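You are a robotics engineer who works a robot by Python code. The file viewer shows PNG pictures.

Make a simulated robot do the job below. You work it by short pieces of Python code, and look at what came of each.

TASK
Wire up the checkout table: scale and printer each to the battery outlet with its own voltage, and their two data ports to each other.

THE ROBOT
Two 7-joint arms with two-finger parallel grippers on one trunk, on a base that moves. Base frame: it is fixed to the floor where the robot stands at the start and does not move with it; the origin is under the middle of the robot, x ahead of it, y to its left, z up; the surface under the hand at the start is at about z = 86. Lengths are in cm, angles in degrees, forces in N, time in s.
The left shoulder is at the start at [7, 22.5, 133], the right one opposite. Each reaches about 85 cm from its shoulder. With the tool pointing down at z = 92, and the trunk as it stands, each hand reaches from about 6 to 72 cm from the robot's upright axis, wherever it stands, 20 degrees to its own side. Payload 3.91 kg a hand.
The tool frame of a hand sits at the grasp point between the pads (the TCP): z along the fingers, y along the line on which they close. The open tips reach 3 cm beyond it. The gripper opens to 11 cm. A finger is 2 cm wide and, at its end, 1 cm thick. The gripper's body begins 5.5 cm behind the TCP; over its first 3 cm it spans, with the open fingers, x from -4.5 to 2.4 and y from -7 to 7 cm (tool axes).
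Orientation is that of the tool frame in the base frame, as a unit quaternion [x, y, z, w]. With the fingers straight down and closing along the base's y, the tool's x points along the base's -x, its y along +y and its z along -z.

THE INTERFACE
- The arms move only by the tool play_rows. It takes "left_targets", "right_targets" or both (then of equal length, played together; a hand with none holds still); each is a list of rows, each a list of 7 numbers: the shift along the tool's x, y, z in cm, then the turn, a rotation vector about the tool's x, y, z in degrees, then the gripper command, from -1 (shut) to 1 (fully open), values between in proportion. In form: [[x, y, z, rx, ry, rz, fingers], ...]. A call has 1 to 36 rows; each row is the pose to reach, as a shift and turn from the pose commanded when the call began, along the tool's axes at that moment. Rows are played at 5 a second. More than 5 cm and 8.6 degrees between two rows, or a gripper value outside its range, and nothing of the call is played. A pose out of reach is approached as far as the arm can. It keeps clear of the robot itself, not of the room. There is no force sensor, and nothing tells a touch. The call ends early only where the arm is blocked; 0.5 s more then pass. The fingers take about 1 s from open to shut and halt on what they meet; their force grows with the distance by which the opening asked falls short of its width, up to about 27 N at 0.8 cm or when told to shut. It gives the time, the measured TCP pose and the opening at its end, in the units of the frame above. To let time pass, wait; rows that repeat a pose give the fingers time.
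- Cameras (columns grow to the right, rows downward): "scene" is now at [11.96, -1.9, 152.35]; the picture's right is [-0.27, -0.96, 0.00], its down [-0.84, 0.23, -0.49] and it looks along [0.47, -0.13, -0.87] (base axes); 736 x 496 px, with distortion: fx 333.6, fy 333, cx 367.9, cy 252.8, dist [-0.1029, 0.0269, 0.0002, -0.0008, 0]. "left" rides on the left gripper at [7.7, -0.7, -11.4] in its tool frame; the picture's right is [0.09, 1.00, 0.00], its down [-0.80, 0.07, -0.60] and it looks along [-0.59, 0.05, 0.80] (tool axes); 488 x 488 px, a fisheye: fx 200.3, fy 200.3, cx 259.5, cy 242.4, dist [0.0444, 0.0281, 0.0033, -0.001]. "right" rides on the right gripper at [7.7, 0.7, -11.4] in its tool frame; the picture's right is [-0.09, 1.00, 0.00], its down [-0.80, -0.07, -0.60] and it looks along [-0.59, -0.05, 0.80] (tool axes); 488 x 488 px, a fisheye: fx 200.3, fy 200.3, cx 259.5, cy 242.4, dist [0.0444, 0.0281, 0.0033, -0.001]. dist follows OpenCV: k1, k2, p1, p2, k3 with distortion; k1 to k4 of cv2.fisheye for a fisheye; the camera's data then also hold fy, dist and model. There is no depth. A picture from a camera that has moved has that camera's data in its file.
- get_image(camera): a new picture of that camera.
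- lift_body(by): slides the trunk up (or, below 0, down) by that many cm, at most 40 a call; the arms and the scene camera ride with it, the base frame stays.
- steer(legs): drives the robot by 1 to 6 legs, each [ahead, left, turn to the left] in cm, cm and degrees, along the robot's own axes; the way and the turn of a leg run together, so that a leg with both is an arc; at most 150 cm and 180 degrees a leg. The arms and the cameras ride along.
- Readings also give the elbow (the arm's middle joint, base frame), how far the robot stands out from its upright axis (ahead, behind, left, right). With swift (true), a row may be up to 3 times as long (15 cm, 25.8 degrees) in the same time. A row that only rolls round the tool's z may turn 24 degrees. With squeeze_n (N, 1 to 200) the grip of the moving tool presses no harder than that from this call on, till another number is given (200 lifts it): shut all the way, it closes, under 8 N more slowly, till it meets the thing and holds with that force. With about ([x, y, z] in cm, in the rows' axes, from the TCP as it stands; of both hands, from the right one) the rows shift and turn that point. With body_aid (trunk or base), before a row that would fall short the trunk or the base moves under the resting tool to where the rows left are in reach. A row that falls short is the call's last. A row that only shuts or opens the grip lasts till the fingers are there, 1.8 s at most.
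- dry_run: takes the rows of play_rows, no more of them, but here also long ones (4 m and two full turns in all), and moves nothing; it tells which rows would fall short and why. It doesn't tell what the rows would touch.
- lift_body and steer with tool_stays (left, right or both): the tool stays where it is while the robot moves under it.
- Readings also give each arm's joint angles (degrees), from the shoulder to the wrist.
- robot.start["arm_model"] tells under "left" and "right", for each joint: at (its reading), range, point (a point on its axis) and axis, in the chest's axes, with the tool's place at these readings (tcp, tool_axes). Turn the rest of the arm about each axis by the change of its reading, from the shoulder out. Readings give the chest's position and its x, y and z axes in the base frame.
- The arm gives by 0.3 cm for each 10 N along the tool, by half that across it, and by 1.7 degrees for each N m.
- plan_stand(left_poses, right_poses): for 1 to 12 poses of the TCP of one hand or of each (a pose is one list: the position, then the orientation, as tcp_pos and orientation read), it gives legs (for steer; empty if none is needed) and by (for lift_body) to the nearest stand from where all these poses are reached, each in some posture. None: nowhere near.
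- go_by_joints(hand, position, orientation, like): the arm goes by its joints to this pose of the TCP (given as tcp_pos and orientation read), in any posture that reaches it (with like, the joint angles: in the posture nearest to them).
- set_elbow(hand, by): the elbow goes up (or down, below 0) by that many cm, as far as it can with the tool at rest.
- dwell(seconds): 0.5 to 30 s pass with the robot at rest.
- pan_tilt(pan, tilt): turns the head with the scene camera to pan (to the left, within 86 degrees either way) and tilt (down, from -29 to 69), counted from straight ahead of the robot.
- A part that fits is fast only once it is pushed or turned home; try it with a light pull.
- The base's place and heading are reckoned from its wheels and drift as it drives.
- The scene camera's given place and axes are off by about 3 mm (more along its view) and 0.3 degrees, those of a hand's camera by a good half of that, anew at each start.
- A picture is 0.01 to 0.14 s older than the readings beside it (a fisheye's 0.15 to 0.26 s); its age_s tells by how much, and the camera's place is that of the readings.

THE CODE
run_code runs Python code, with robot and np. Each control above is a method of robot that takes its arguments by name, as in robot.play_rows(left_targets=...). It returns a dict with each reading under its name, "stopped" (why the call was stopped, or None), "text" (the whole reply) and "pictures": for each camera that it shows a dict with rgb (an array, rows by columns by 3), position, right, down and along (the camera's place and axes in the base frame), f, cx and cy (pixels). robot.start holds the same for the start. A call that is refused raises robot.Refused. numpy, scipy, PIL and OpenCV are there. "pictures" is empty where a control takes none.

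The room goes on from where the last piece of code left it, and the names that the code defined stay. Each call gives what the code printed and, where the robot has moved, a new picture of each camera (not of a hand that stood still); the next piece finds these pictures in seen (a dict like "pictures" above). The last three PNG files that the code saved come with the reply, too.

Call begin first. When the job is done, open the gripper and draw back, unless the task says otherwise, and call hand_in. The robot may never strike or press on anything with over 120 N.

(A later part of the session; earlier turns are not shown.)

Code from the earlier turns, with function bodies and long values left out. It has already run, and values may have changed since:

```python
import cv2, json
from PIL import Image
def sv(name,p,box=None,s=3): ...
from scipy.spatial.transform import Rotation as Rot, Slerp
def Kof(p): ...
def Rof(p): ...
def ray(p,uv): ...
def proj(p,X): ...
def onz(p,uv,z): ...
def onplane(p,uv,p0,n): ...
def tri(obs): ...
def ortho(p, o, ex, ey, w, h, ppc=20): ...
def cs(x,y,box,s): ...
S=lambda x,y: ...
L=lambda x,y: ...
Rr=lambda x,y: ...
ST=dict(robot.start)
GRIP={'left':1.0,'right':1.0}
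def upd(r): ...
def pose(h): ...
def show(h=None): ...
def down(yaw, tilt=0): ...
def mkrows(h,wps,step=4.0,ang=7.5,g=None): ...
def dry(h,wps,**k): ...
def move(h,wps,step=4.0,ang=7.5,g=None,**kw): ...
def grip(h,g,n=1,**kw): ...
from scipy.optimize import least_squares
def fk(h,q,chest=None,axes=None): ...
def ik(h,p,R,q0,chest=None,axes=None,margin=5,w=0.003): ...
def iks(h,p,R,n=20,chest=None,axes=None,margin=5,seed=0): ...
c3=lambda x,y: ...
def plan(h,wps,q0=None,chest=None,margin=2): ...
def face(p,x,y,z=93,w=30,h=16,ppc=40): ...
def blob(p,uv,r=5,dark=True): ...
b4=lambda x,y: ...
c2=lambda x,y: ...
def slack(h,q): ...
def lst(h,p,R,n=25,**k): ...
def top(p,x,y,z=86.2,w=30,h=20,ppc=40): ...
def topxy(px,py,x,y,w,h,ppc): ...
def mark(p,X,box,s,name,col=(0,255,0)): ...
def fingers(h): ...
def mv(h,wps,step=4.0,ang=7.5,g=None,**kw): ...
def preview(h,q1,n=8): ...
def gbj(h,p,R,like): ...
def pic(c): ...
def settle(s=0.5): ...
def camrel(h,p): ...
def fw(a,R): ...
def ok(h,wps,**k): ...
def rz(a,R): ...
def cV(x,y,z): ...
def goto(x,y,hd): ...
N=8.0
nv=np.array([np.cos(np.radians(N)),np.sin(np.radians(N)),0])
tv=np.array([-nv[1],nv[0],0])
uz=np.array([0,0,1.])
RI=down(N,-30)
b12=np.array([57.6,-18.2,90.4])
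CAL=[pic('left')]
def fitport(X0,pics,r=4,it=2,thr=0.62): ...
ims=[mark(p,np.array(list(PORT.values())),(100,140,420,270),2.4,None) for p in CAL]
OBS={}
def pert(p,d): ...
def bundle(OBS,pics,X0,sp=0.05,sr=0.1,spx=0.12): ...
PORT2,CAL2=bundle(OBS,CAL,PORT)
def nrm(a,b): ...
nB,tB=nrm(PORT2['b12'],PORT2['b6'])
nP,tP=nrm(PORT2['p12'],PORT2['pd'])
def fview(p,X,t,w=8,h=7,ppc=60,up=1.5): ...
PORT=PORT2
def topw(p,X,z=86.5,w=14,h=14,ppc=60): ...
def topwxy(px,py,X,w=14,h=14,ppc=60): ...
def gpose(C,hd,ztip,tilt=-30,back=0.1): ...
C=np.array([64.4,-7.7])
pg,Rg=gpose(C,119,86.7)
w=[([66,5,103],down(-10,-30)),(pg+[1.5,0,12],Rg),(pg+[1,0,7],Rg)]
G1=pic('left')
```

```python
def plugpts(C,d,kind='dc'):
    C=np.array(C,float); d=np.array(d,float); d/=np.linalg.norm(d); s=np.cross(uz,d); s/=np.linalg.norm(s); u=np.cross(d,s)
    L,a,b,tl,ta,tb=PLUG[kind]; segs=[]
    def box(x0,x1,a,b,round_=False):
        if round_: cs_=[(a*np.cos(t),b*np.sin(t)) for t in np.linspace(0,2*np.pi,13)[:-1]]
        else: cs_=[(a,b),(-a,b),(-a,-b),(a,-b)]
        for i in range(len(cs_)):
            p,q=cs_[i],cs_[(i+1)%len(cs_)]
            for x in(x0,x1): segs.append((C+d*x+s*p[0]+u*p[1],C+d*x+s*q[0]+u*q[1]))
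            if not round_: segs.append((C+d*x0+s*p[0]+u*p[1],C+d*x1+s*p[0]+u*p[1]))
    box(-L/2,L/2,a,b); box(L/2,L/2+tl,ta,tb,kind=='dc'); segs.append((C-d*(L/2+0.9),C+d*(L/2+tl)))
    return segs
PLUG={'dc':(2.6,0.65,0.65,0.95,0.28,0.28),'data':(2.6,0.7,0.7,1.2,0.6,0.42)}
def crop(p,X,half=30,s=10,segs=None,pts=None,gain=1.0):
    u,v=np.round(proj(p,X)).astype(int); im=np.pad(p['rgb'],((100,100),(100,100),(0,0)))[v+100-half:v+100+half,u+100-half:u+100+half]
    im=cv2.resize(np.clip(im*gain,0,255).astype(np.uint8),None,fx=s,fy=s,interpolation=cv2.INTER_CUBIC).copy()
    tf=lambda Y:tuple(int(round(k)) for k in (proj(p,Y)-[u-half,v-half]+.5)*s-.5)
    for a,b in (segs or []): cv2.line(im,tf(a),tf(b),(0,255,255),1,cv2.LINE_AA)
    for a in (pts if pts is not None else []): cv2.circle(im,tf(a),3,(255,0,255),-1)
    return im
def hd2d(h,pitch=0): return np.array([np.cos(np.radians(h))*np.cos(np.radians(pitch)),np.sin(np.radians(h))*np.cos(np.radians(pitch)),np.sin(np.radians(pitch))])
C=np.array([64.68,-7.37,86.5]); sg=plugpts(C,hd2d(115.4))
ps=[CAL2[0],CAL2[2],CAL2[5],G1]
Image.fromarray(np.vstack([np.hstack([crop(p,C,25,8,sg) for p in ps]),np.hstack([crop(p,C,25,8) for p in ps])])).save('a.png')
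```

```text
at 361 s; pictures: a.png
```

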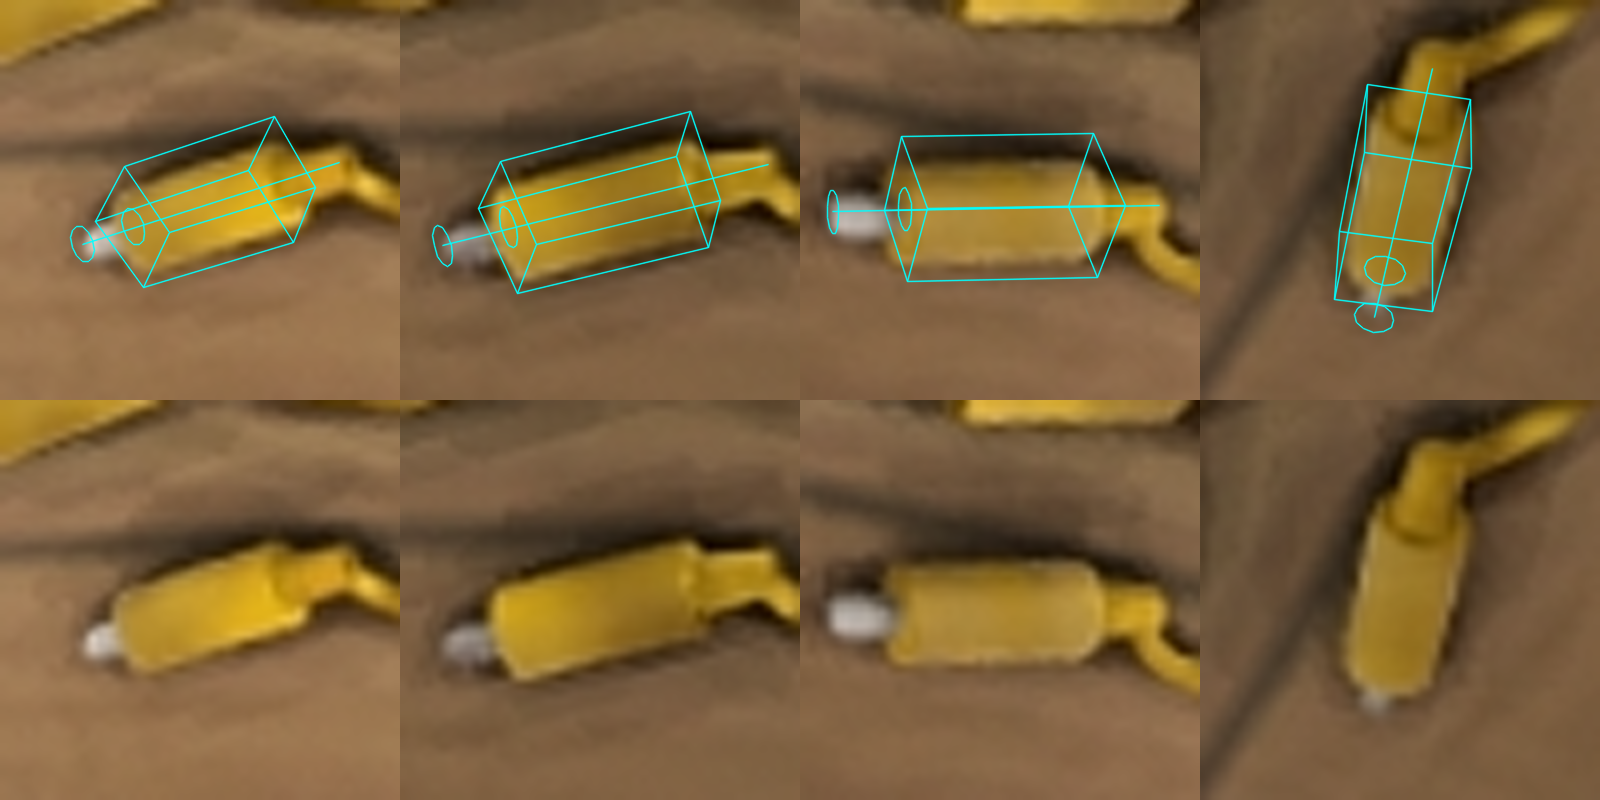

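```python
def plugpts(C,d,kind='dc',roll=0):
    C=np.array(C,float); d=np.array(d,float); d/=np.linalg.norm(d); s=np.cross(uz,d); s/=np.linalg.norm(s); s=Rot.from_rotvec(d*roll,degrees=True).apply(s); u=np.cross(d,s)
    L,a,b,tl,ta,tb=PLUG[kind]; segs=[]
    def ring(x,a,b):
        cs_=[(a*np.cos(t),b*np.sin(t)) for t in np.linspace(0,2*np.pi,17)[:-1]] if kind=='dc' else [(a,b),(-a,b),(-a,-b),(a,-b)]
        P_=[C+d*x+s*p[0]+u*p[1] for p in cs_]
        for i in range(len(P_)): segs.append((P_[i],P_[(i+1)%len(P_)]))
        return P_
    for (x0,x1,aa,bb) in [(-L/2,L/2,a,b),(L/2,L/2+tl-0.3,ta,tb)]:
        A=ring(x0,aa,bb); B=ring(x1,aa,bb)
        if kind!='dc': segs+=list(zip(A,B))
    segs.append((C-d*(L/2+0.9),C+d*(L/2+tl)))
    return segs
TILT=-25
C=np.array([64.68,-7.37,86.55]); HD=117
pg,Rg=gpose(C,HD,86.4,TILT,0.05)
mv('left',[(pg+[0.3,0,3.5],Rg),(pg+[0,0,1.0],Rg)],step=1); settle(); show('left')
G2=pic('left')
def nudge(h,dw,rv=None,n=1,**kw):
    p,R=pose(h); dt=R.inv().apply(np.array(dw,float)); rt=np.zeros(3) if rv is None else R.inv().apply(np.array(rv,float))
    rows=[[*map(float,dt*(i+1)/n),*map(float,rt*(i+1)/n),float(GRIP[h])] for i in range(n)]
    upd(robot.play_rows(**{h+'_targets':rows},**kw)); settle()
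p0=pose('left')[0]; print(pg,p0)
for i in range(4):
    nudge('left',[0,0,-0.3]); print(pose('left')[0],pose('left')[0][2]-pg[2],pose('left')[1].as_matrix()[:,2])
G3=pic('left')
sg=plugpts(C,hd2d(115.4))
Image.fromarray(np.hstack([crop(p,C,40,9,sg) for p in (G2,G3)])).save('a.png')
```

```text
left [65.39 -8.61 90.19] x [ 0.42 -0.81 -0.42] z [-0.19  0.37 -0.91] w 3.05 q [71.8, 49.5, -105.5, 93.6, -39.3, -1.0, 58.6] elb [90.71, -33.56, 128.11]
base [110.98, 13.73, -171.9] chest [110.53, 13.69, 135.25] out [53.7, 26.5, 51.6, 46.0] t 363.6
[65.28 -8.54 89.12] [65.39 -8.61 90.19]
[65.3  -8.61 89.9 ] 0.7810766388900561 [-0.19  0.37 -0.91]
[65.37 -8.47 89.54] 0.42107663889005664 [-0.19  0.37 -0.91]
[65.39 -8.47 89.35] 0.2310766388900447 [-0.19  0.37 -0.91]
[65.36 -8.45 89.05] -0.06892336110995245 [-0.19  0.37 -0.91]
at 368 s; pictures: scene, left, a.png
```

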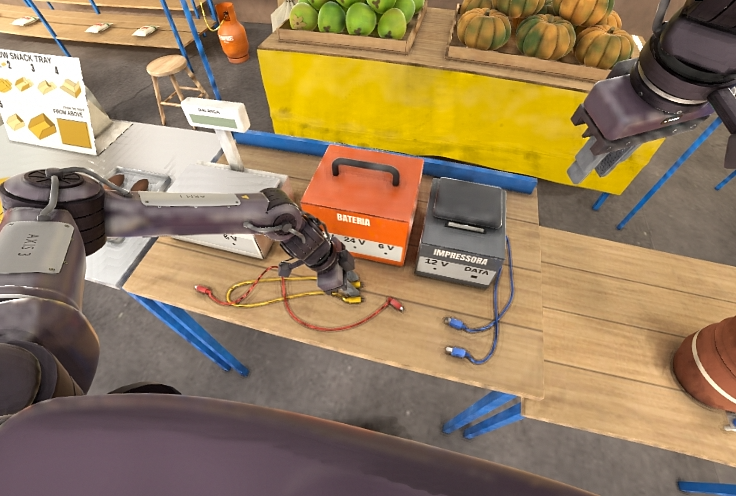

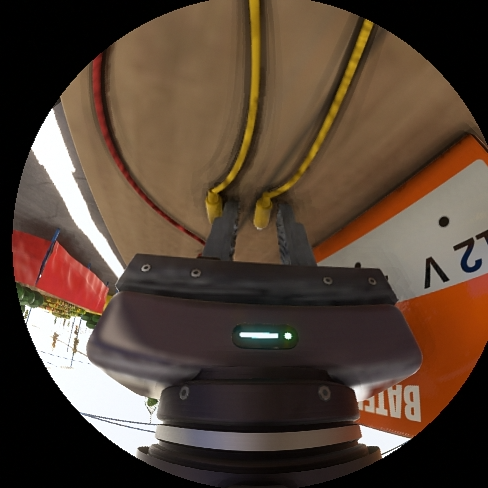

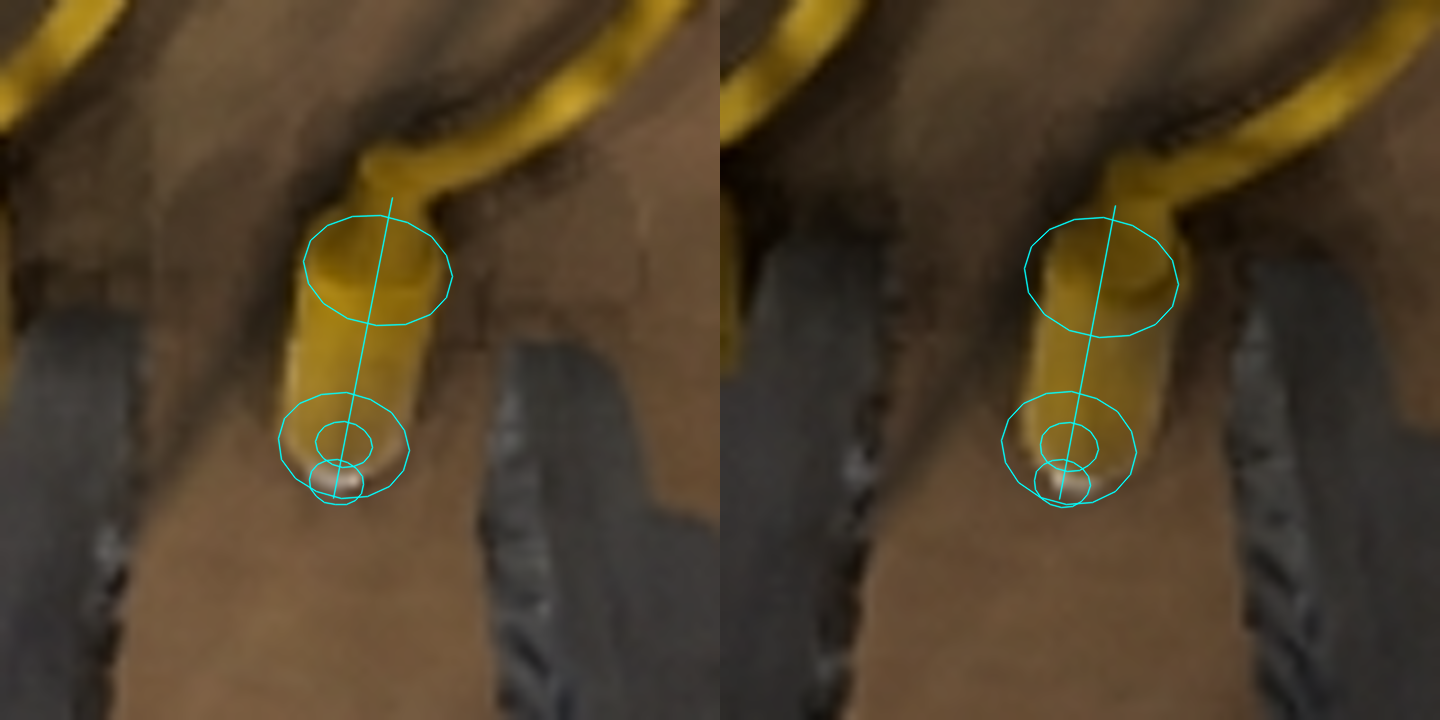

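```python
for i in range(4):
    nudge('left',[0,0,-0.2]); print(pose('left')[0],np.round(pose('left')[1].as_matrix()[:,2],3),ST['left_joint angles'])
G4=pic('left')
Image.fromarray(np.hstack([crop(p,C,40,9,sg) for p in (G3,G4)])).save('a.png')
```

```text
[65.36 -8.46 89.05] [-0.19  0.37 -0.91] [70.6, 48.6, -105.6, 91.8, -38.2, -0.7, 57.7]
[65.36 -8.46 89.05] [-0.19  0.38 -0.91] [70.5, 48.6, -105.6, 91.7, -38.2, -0.6, 57.6]
[65.36 -8.46 89.05] [-0.19  0.38 -0.91] [70.5, 48.5, -105.6, 91.5, -38.2, -0.5, 57.6]
[65.36 -8.46 89.05] [-0.2   0.38 -0.91] [70.4, 48.4, -105.5, 91.3, -38.1, -0.4, 57.5]
at 372 s; pictures: scene, a.png
```

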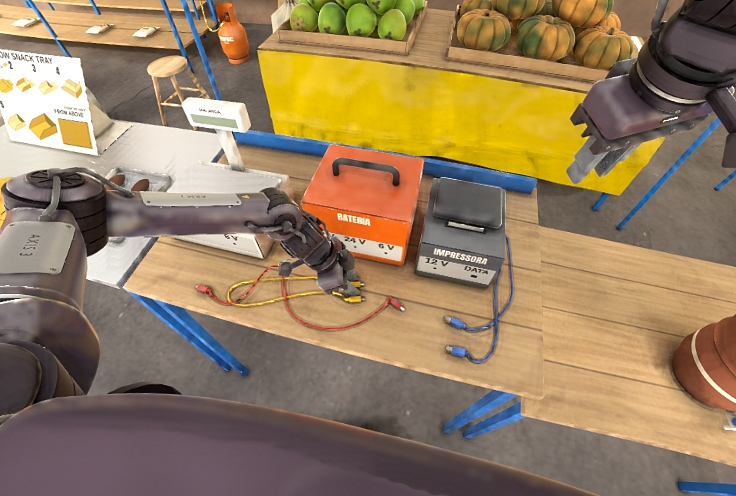

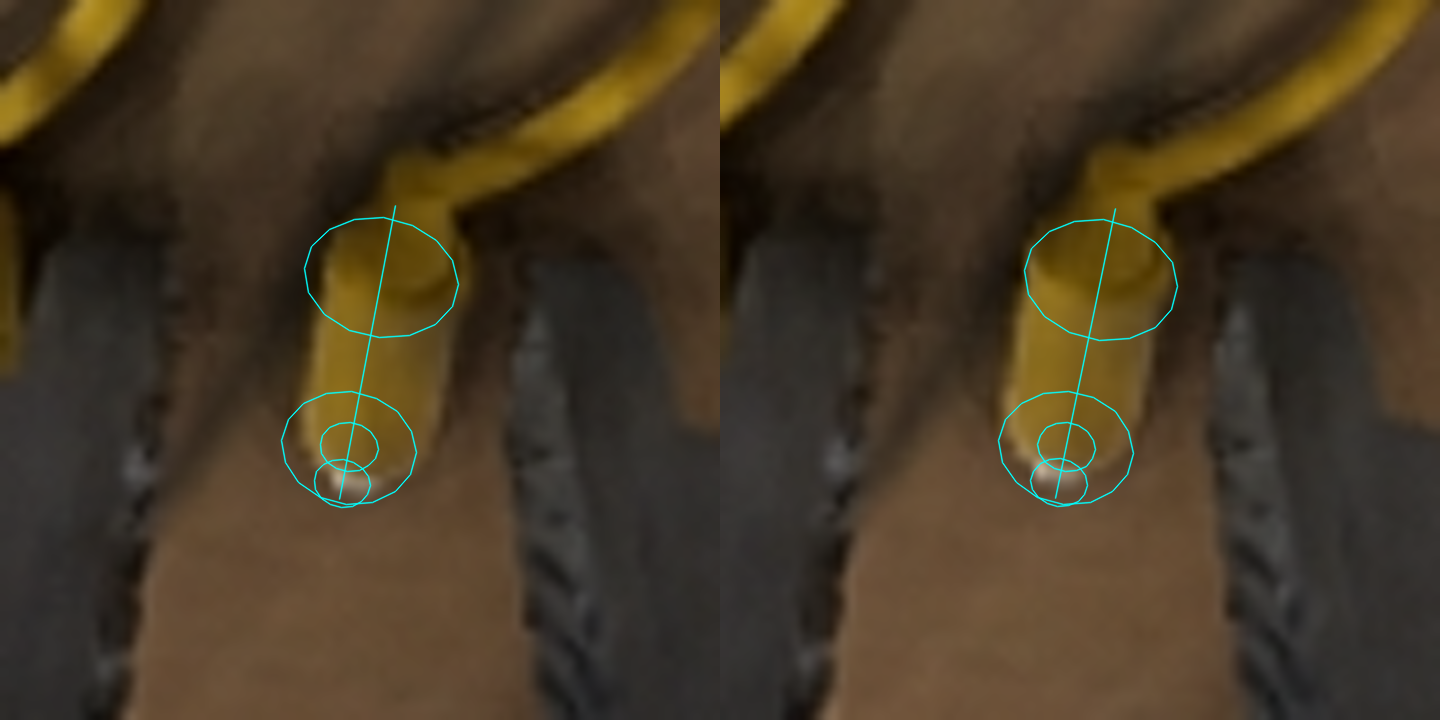

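```python
nudge('left',[0,0,0.5]); print(pose('left')[0]); nudge('left',[0,0,0.35]); print(pose('left')[0])
G5=pic('left')
grip('left',-1,2); settle(); show('left'); G6=pic('left'); PG=pose('left')
nudge('left',[1,0,4],n=3); show('left'); G7=pic('left')
def tipcrop(p,half=35,s=8,segs=None,c=(260,212),gain=1.0):
    X=p['position']+ray(p,c)*16; return crop(p,X,half,s,segs,gain=gain)
Image.fromarray(np.hstack([tipcrop(p,gain=1.4) for p in (G5,G6,G7)])).save('a.png')
```

```text
[65.36 -8.46 89.05]
[65.35 -8.45 89.05]
left [65.32 -8.48 89.05] x [ 0.41 -0.81 -0.42] z [-0.19  0.38 -0.91] w 1.1 q [70.4, 48.8, -105.4, 92.0, -38.3, -0.9, 57.6] elb [90.54, -33.3, 127.67]
base [110.98, 13.73, -171.9] chest [110.71, 13.79, 135.18] out [53.7, 26.5, 51.3, 46.0] t 375.8
left [66.3  -8.65 93.02] x [ 0.41 -0.81 -0.42] z [-0.19  0.38 -0.91] w 1.1 q [75.4, 53.1, -105.4, 99.7, -42.1, -1.5, 61.1] elb [91.93, -34.34, 129.79]
base [110.98, 13.73, -171.9] chest [110.53, 13.65, 135.09] out [52.7, 26.5, 52.8, 45.9] t 377.2
at 377 s; pictures: scene, left, a.png
```

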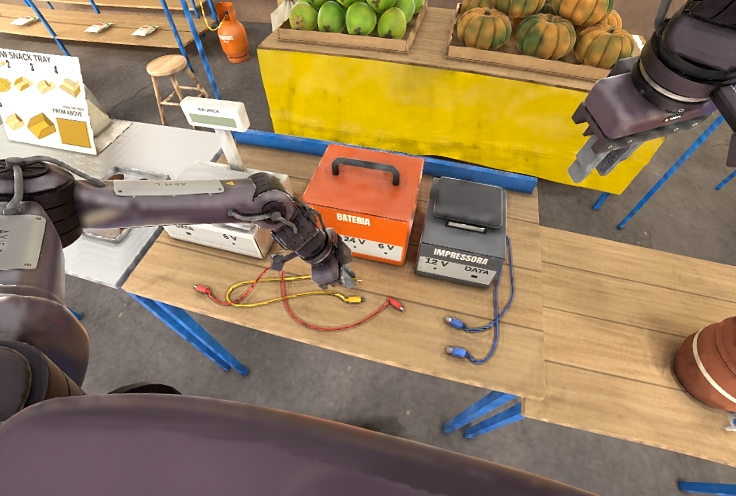

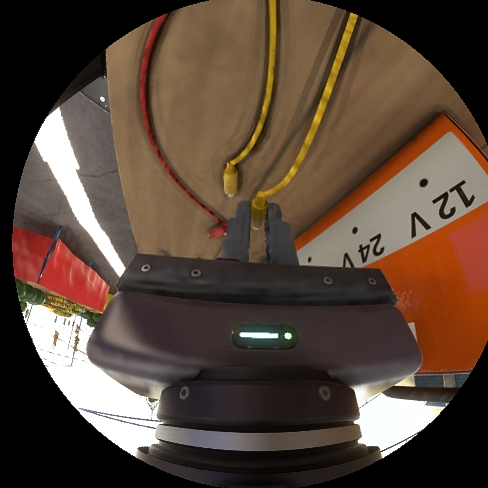

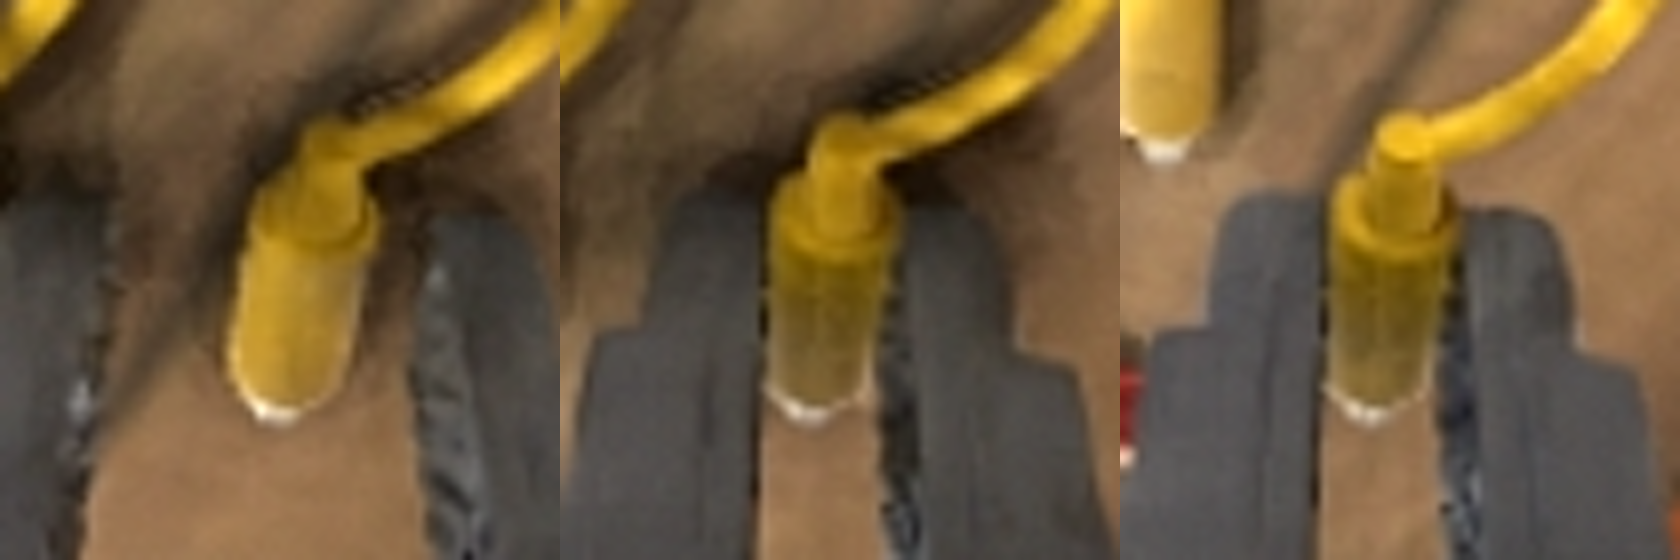

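```python
PLUG['dc']=(2.6,0.6,0.6,0.95,0.27,0.27)
def tc(x,y,half=35,s=8,c=(260,212)): return (c[0]-half+(x+.5)/s-.5,c[1]-half+(y+.5)/s-.5)
zax=G6['position'][2]-9.58
a=onz(G6,tc(276,215),zax); b=onz(G6,tc(249,421),zax); print(G6['position'],a,b,np.linalg.norm(b-a),np.degrees(np.arctan2((b-a)[1],(b-a)[0])))
print(PG[1].inv().apply(a-PG[0]),PG[1].inv().apply(b-PG[0]))
def tocam(p,X): return (np.array(X)-p['position'])@Rof(p)
def fromcam(p,x): return p['position']+Rof(p)@np.array(x)
d=hd2d(117); Cc=a+d*1.3
HELD=dict(C=tocam(G6,Cc),d=Rof(G6).T@d,kind='dc')
def heldw(p): return fromcam(p,HELD['C']),Rof(p)@HELD['d']
def heldsegs(p): return plugpts(*heldw(p),HELD['kind'])
Image.fromarray(np.hstack([tipcrop(G7,25,14,heldsegs(G7),gain=1.4),tipcrop(G7,25,14,gain=1.4)])).save('a.png')
```

```text
[ 71.37 -18.71  96.28] [65.64 -8.69 86.7 ] [64.01 -5.47 86.7 ] 3.6119131458739338 116.8257112230481
[ 1.3  -0.18  1.99] [-1.97 -0.21  3.52]
at 377 s; pictures: a.png
```

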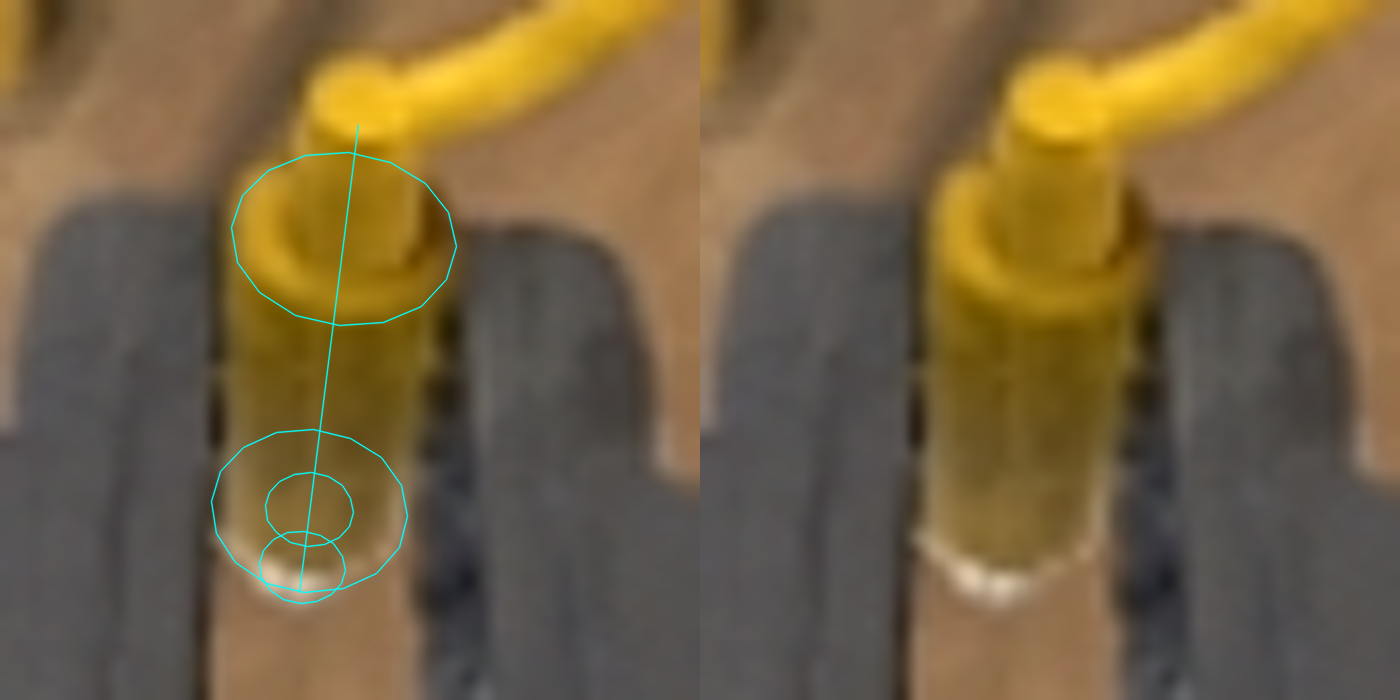

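```python
def tip_in_tool(h,p):
    C_,d_=heldw(p); t,R=pose(h); L,_,_,tl,_,_=PLUG[HELD['kind']]
    return R.inv().apply(C_+d_*(L/2+tl)-t),R.inv().apply(d_)
TT,TD=tip_in_tool('left',G7); print(TT,TD)
def prepose(X,n,gap,dz=0):
    R=down(np.degrees(np.arctan2(n[1],n[0])),TILT); return X+n*gap+uz*dz-R.apply(TT),R
pp,Rp=prepose(PORT['b12'],nB,2.0)
w=[([69,-11,95],down(-45,TILT)),(pp+nB*3+uz*1.5,Rp),(pp,Rp)]
print(ok('left',w)); mv('left',w,step=1.5,ang=5); settle(); show('left')
REF={'b12':(CAL2[1],PORT['b12'],tB,nB),'b6':(CAL2[4],PORT['b6'],tB,nB),'p12':(CAL2[6],PORT['p12'],tP,nP)}
I1=pic('left')
Image.fromarray(np.hstack([crop(I1,PORT['b12'],45,8,heldsegs(I1),[PORT['b12']],1.3),crop(I1,PORT['b12'],45,8,gain=1.3)])).save('a.png')
sv('b.png',np.hstack([fview(I1,PORT['b12'],tB,14,9,50),fview(CAL2[1],PORT['b12'],tB,14,9,50)]),None,1)
```

```text
[-1.94 -0.31  3.74] [-0.91 -0.    0.42]
every row is in reach
left [ 63.55 -17.32  92.75] x [ 0.9   0.13 -0.42] z [-0.42 -0.06 -0.91] w 1.1 q [68.3, 55.9, -97.9, 101.5, -44.8, -32.8, 123.9] elb [93.73, -35.29, 128.32]
base [110.98, 13.73, -171.9] chest [110.58, 13.79, 135.24] out [53.6, 26.5, 53.4, 46.0] t 381.7
at 382 s; pictures: scene, left, a.png, b.png
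```

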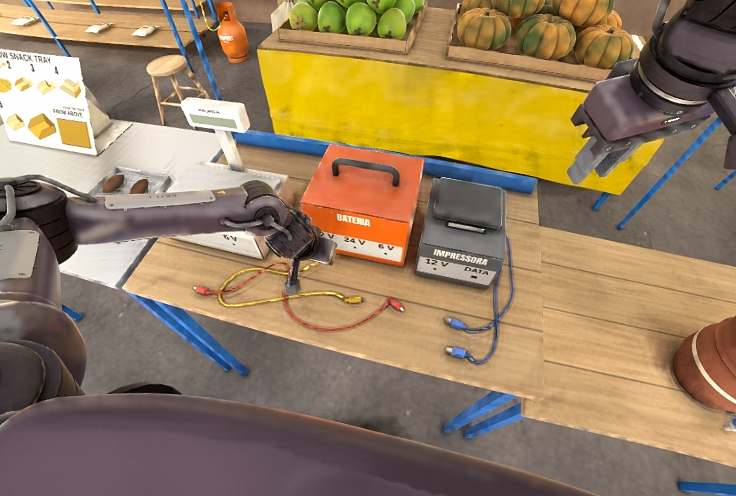

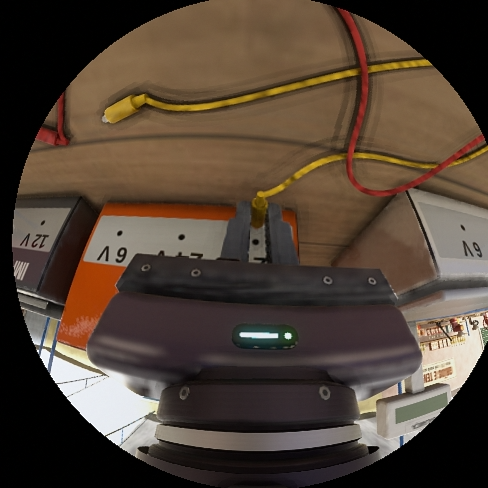

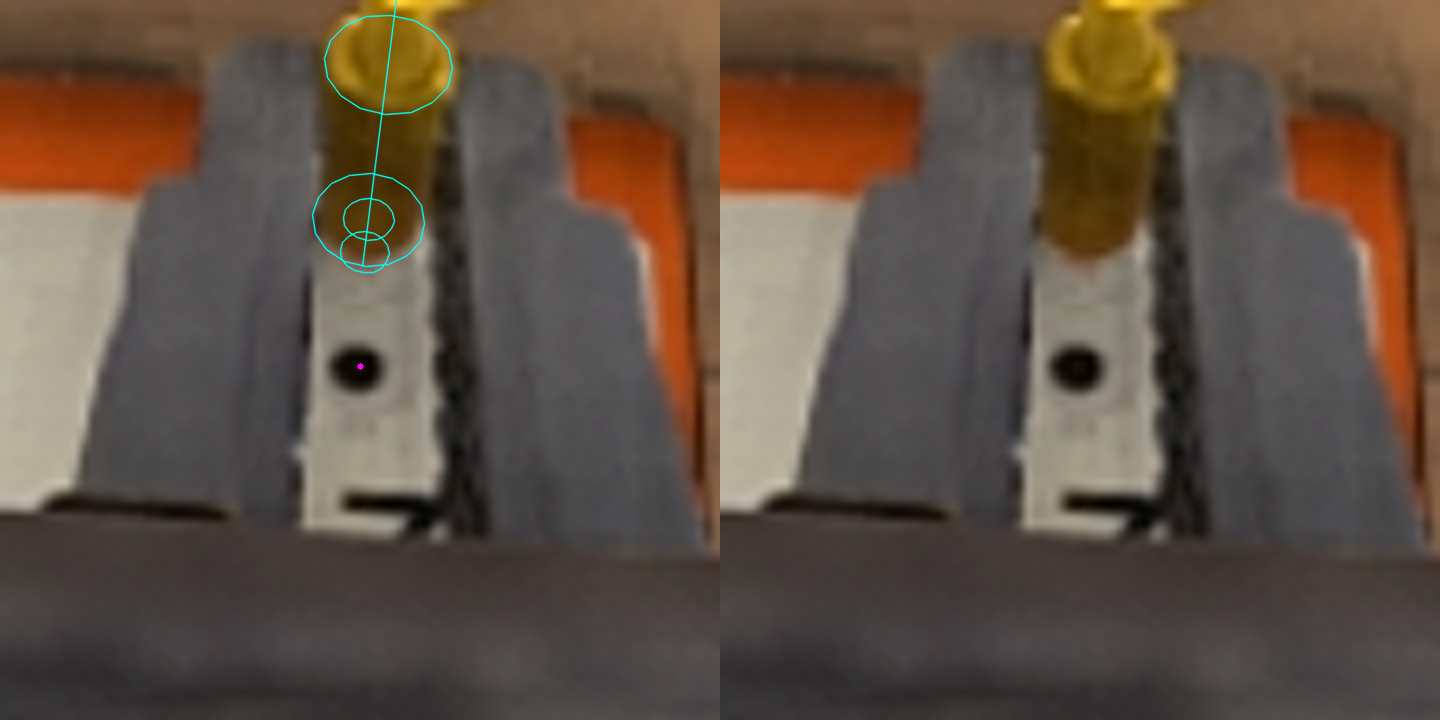

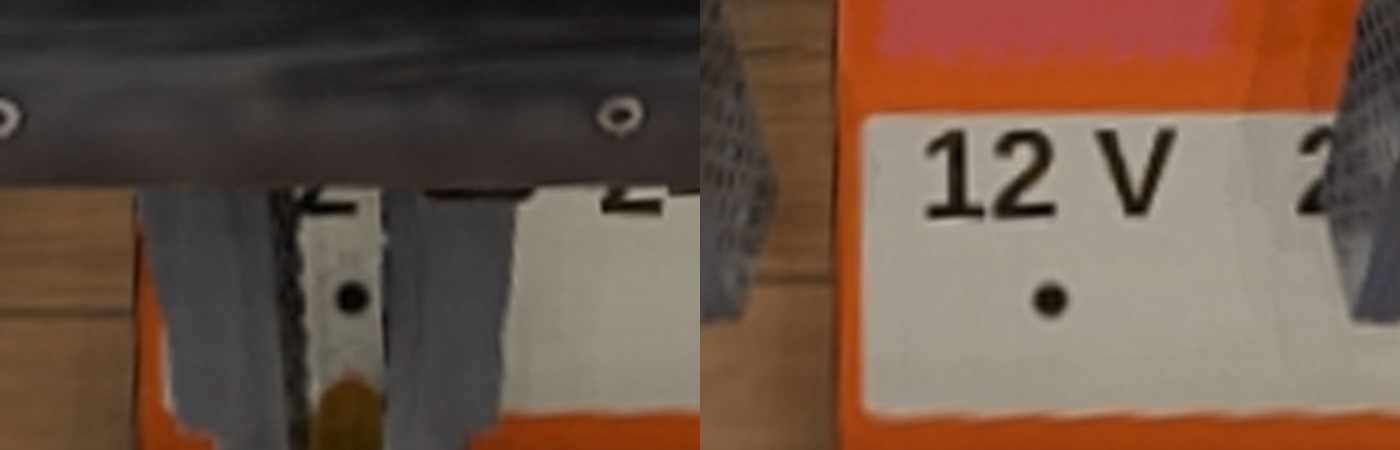

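```python
def findhole(p,X,r=4):
    uv=proj(p,X); c=blob(p,uv,r); g=p['rgb'].astype(float).mean(2); u,v=int(round(c[0])),int(round(c[1])); w=g[v-r-1:v+r+2,u-r-1:u+r+2]
    ring=np.r_[w[0],w[-1],w[:,0],w[:,-1]]
    return np.array(c), (ring.min()/np.median(ring), w.min()/np.median(ring))
def regcam(p,names,r=4,verbose=True):
    obs=[]
    for nm in names:
        c,(a,b)=findhole(p,PORT[nm],8 if nm in('pd','sd') else r)
        good=b<0.6 and a>0.55 and np.linalg.norm(c-proj(p,PORT[nm]))<3
        if verbose: print('  ',nm,c-proj(p,PORT[nm]),round(a,2),round(b,2),good)
        if good: obs.append((PORT[nm],c))
    f=lambda d:np.r_[np.array([(proj(pert(p,d),X)-c)/0.12 for X,c in obs]).ravel(),d[:3]/0.06,d[3:]/0.1]
    return pert(p,least_squares(f,np.zeros(6)).x)
def tiperr(p,nm,n,t):
    C_,d_=heldw(p); L,_,_,tl,_,_=PLUG[HELD['kind']]; e=C_+d_*(L/2+tl)-PORT[nm]
    print('gap %.2f  side %.2f  up %.2f | yaw %.1f pitch %.1f'%(e@n,e@t,e[2],np.degrees(np.arcsin(d_@t)),np.degrees(np.arcsin(d_[2]))))
    return np.array([e@n,e@t,e[2]])
def servo(h,nm,others,n,t,gap,off=(0,0),it=1):
    for i in range(it):
        p=regcam(pic(h),[nm]+others); e=tiperr(p,nm,n,t)
        nudge(h,n*(gap-e[0])+t*(off[0]-e[1])+uz*(off[1]-e[2]),n=2)
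    p=regcam(pic(h),[nm]+others); e=tiperr(p,nm,n,t); return p,e
I2,e=servo('left','b12',['b24','b6'],nB,tB,1.1)
I3,e=servo('left','b12',['b24','b6'],nB,tB,0.7)
def view(p,nm,name='a.png',half=35,s=10,gain=1.3):
    Image.fromarray(np.hstack([crop(p,PORT[nm],half,s,heldsegs(p),[PORT[nm]],gain),crop(p,PORT[nm],half,s,gain=gain)])).save(name)
view(I3,'b12')
```

```text
b12 [-0.36  0.39] 0.95 0.04 True
   b24 [-0.59  0.33] 0.97 0.03 True
   b6 [-0.66  0.26] 0.98 0.04 True
gap 2.26  side 0.08  up -0.05 | yaw 0.2 pitch 0.1
   b12 [1.08 0.3 ] 0.69 0.07 True
   b24 [0.75 0.33] 0.97 0.09 True
   b6 [0.47 0.14] 0.98 0.09 True
gap 1.01  side -0.04  up 0.08 | yaw 0.3 pitch 0.1
   b12 [1.08 0.26] 0.71 0.07 True
   b24 [0.8  0.33] 0.97 0.09 True
   b6 [0.58 0.13] 0.98 0.09 True
gap 1.02  side -0.04  up 0.08 | yaw 0.3 pitch 0.1
   b12 [ 1.11 -0.93] 0.68 0.11 True
   b24 [ 0.84 -0.72] 0.97 0.07 True
   b6 [ 0.76 -0.7 ] 0.98 0.06 True
gap 0.70  side 0.02  up -0.09 | yaw 0.3 pitch 0.2
at 388 s; pictures: scene, left, a.png
```

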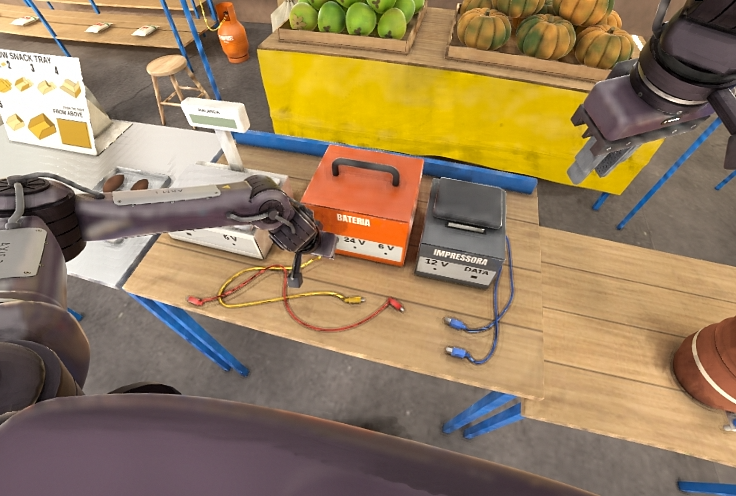

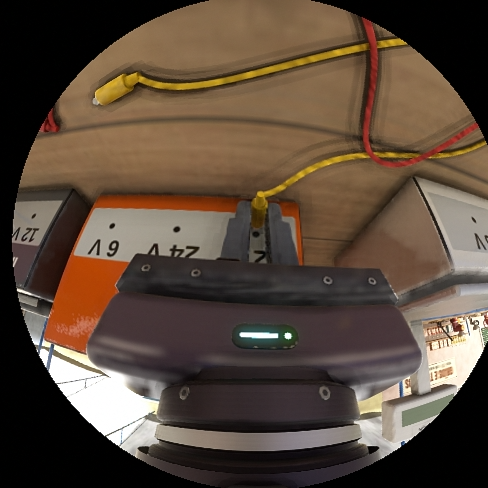

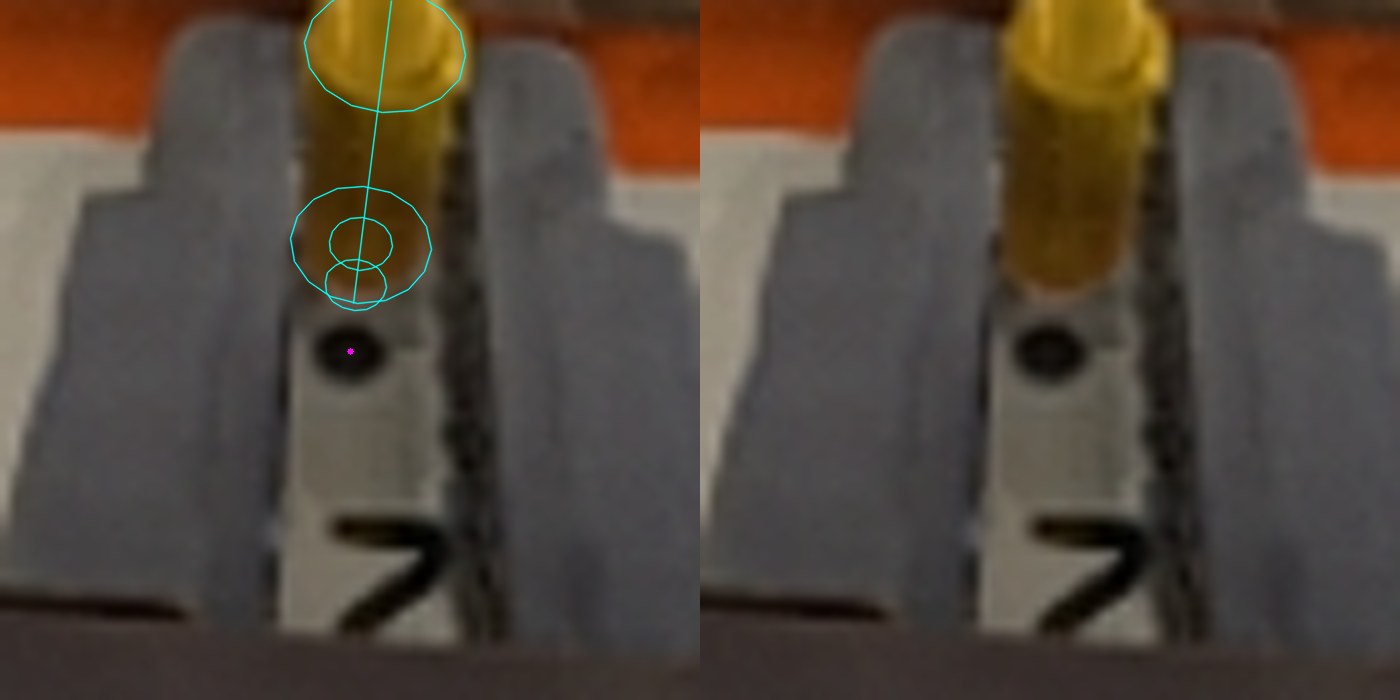

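```python
SEQ=[]
def step(h,nm,others,n,t,dn,dt=0,dz=0):
    nudge(h,-n*dn+t*dt+uz*dz,n=1 if abs(dn)<0.5 else 2); raw=pic(h); p=regcam(raw,others,verbose=False) if others else raw; e=tiperr(p,nm,n,t); SEQ.append(p); return p,e
def strip(nm,ps,name='a.png',half=30,s=7,gain=1.3):
    Image.fromarray(np.vstack([np.hstack([crop(p,PORT[nm],half,s,heldsegs(p),[PORT[nm]],gain) for p in ps]),np.hstack([crop(p,PORT[nm],half,s,gain=gain) for p in ps])])).save(name)
step('left','b12',['b24','b6'],nB,tB,0.4,0,0.11)
step('left','b12',['b24','b6'],nB,tB,0.3)
step('left','b12',['b24','b6'],nB,tB,0.25)
step('left','b12',['b24','b6'],nB,tB,0.25)
strip('b12',SEQ[-4:])
```

```text
gap 0.38  side 0.02  up 0.09 | yaw 0.2 pitch 0.1
gap 0.11  side -0.01  up 0.17 | yaw 0.2 pitch 0.2
gap -0.04  side -0.01  up 0.17 | yaw 0.2 pitch 0.0
gap -0.18  side -0.01  up 0.17 | yaw 0.4 pitch -0.0
at 394 s; pictures: scene, left, a.png
```

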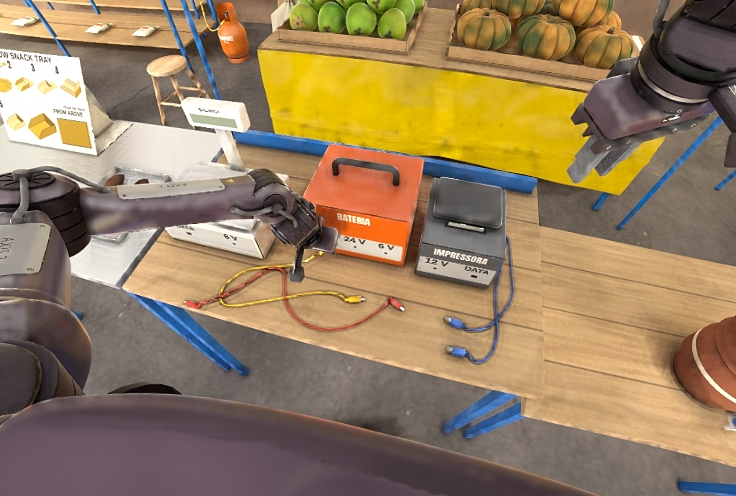

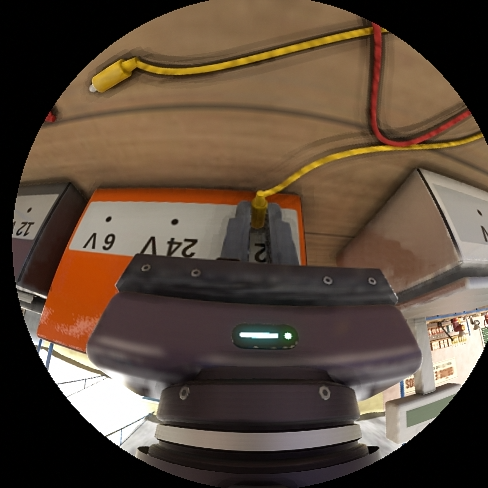

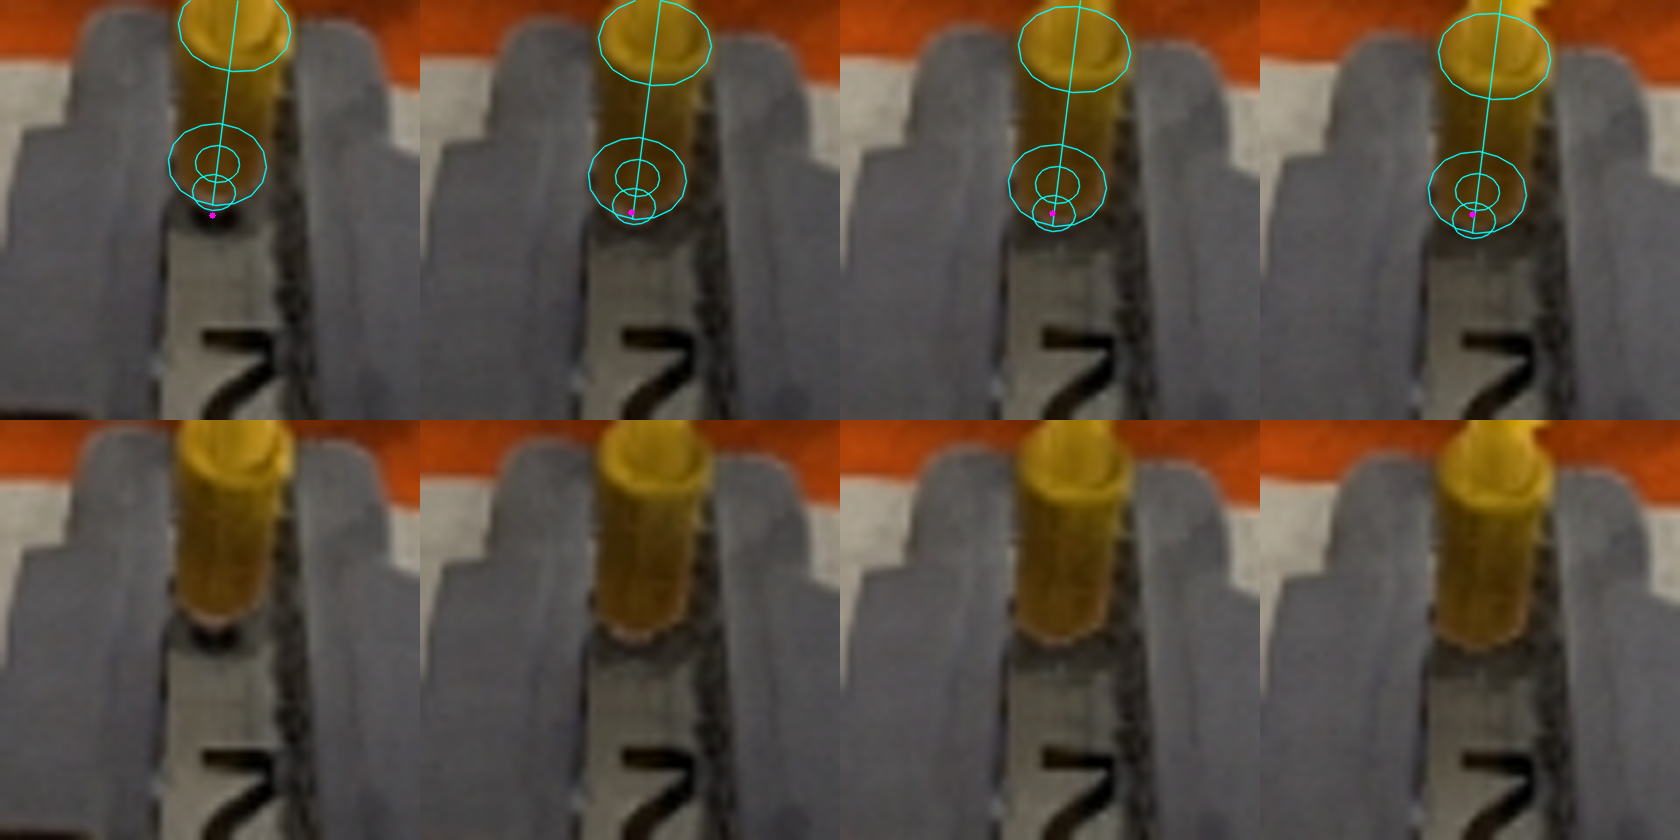

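```python
Ro=down(N+68,-42); po=PORT['b12']+nB*9.5+tB*14+uz*2.5
w=[([72,18,120],down(N+60,-15)),(po+uz*10+tB*4,Ro),(po,Ro)]
plan('right',w); print(ok('right',w))
lst('right',po,Ro);
```

```text
[ 72  18 120] [ 137.   43. -119.  131.  -58.   21.  120.] 0.0 elb [ 82.29  51.87 151.44] j5 [ 77.21  24.57 144.74] j6 [ 73.84  22.56 138.35]
[ 64.83   1.33 102.67] [  98.   25. -126.  105.  -15.   -7.   96.] 0.0 elb [ 72.16  42.28 137.95] j5 [ 68.28  18.63 122.39] j6 [ 67.91  13.66 116.79]
[65.42 -2.63 92.67] [  83.   14. -128.   89.   -8.   -9.   92.] 0.0 elb [ 71.51  36.41 130.74] j5 [ 68.6   14.76 112.32] j6 [ 68.5    9.71 106.79]
every row is in reach
right [65.42 -2.63 92.67]
   [ 34.  18. -59.  85. -43. -28.  41.] 41 [ 83.36  40.36 111.69]
   [ 23.  11. -43.  84. -48. -36.  29.] 34 [ 87.73  37.73 108.54]
   [ 22.  10. -41.  84. -48. -37.  27.] 33 [ 88.23  37.35 108.25]
   [ 17.   5. -33.  84. -50. -43.  19.] 28 [ 90.89  35.11 107.03]
   [  85.   12. -131.   89.   -6.   -8.   94.] 16 [ 71.38  35.76 131.49]
   [  3. -18.  -8.  85. -43. -62. -18.] 5 [ 99.25  25.11 106.95]
   [  3. -18.  -8.  85. -43. -62. -18.] 5 [ 99.26  25.11 106.94]
at 394 s; pictures: scene
```

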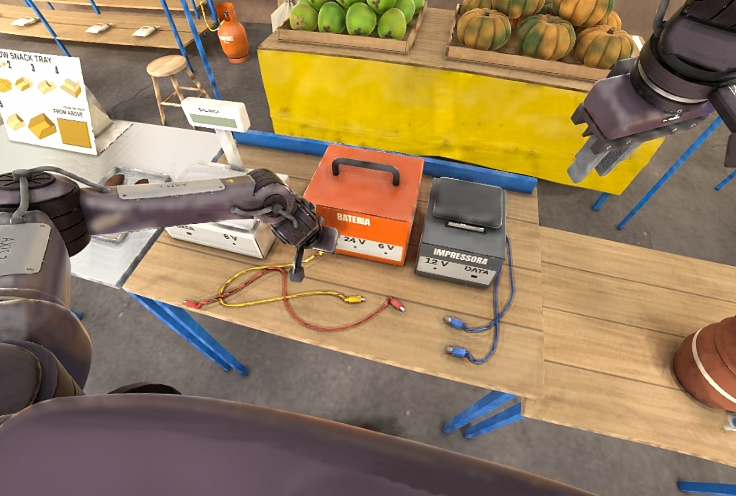

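```python
step('left','b12',['b24','b6'],nB,tB,-1.0)
mv('right',w,step=3,g=0.2); settle(); show('right')
I4=regcam(pic('left'),['b12','b24','b6']); tiperr(I4,'b12',nB,tB)
O1=pic('right')
def oview(o,p,nm,name='b.png',half=25,s=14,gain=1.3):
    X=PORT[nm]+(heldw(p)[0]-PORT[nm])*0.4
    Image.fromarray(np.hstack([crop(o,X,half,s,heldsegs(p),[PORT[nm]],gain),crop(o,X,half,s,gain=gain)])).save(name)
view(I4,'b12'); oview(O1,I4,'b12')
```

```text
gap 0.48  side 0.08  up 0.04 | yaw 0.3 pitch 0.1
right [65.46 -2.71 92.69] x [ 0.18  0.72 -0.67] z [-0.16 -0.65 -0.74] w 6.59 q [81.2, 15.8, -124.2, 89.9, -10.7, -10.1, 88.7] elb [71.71, 37.56, 129.66]
base [110.98, 13.73, -171.9] chest [110.41, 13.6, 135.02] out [55.4, 26.5, 52.9, 36.5] t 400.9
   b12 [0.48 1.38] 0.67 0.07 True
   b24 [0.64 1.1 ] 0.96 0.09 True
   b6 [0.74 0.95] 0.98 0.09 True
gap 0.46  side 0.02  up -0.00 | yaw 0.3 pitch 0.0
at 401 s; pictures: scene, right, left, a.png, b.png
```

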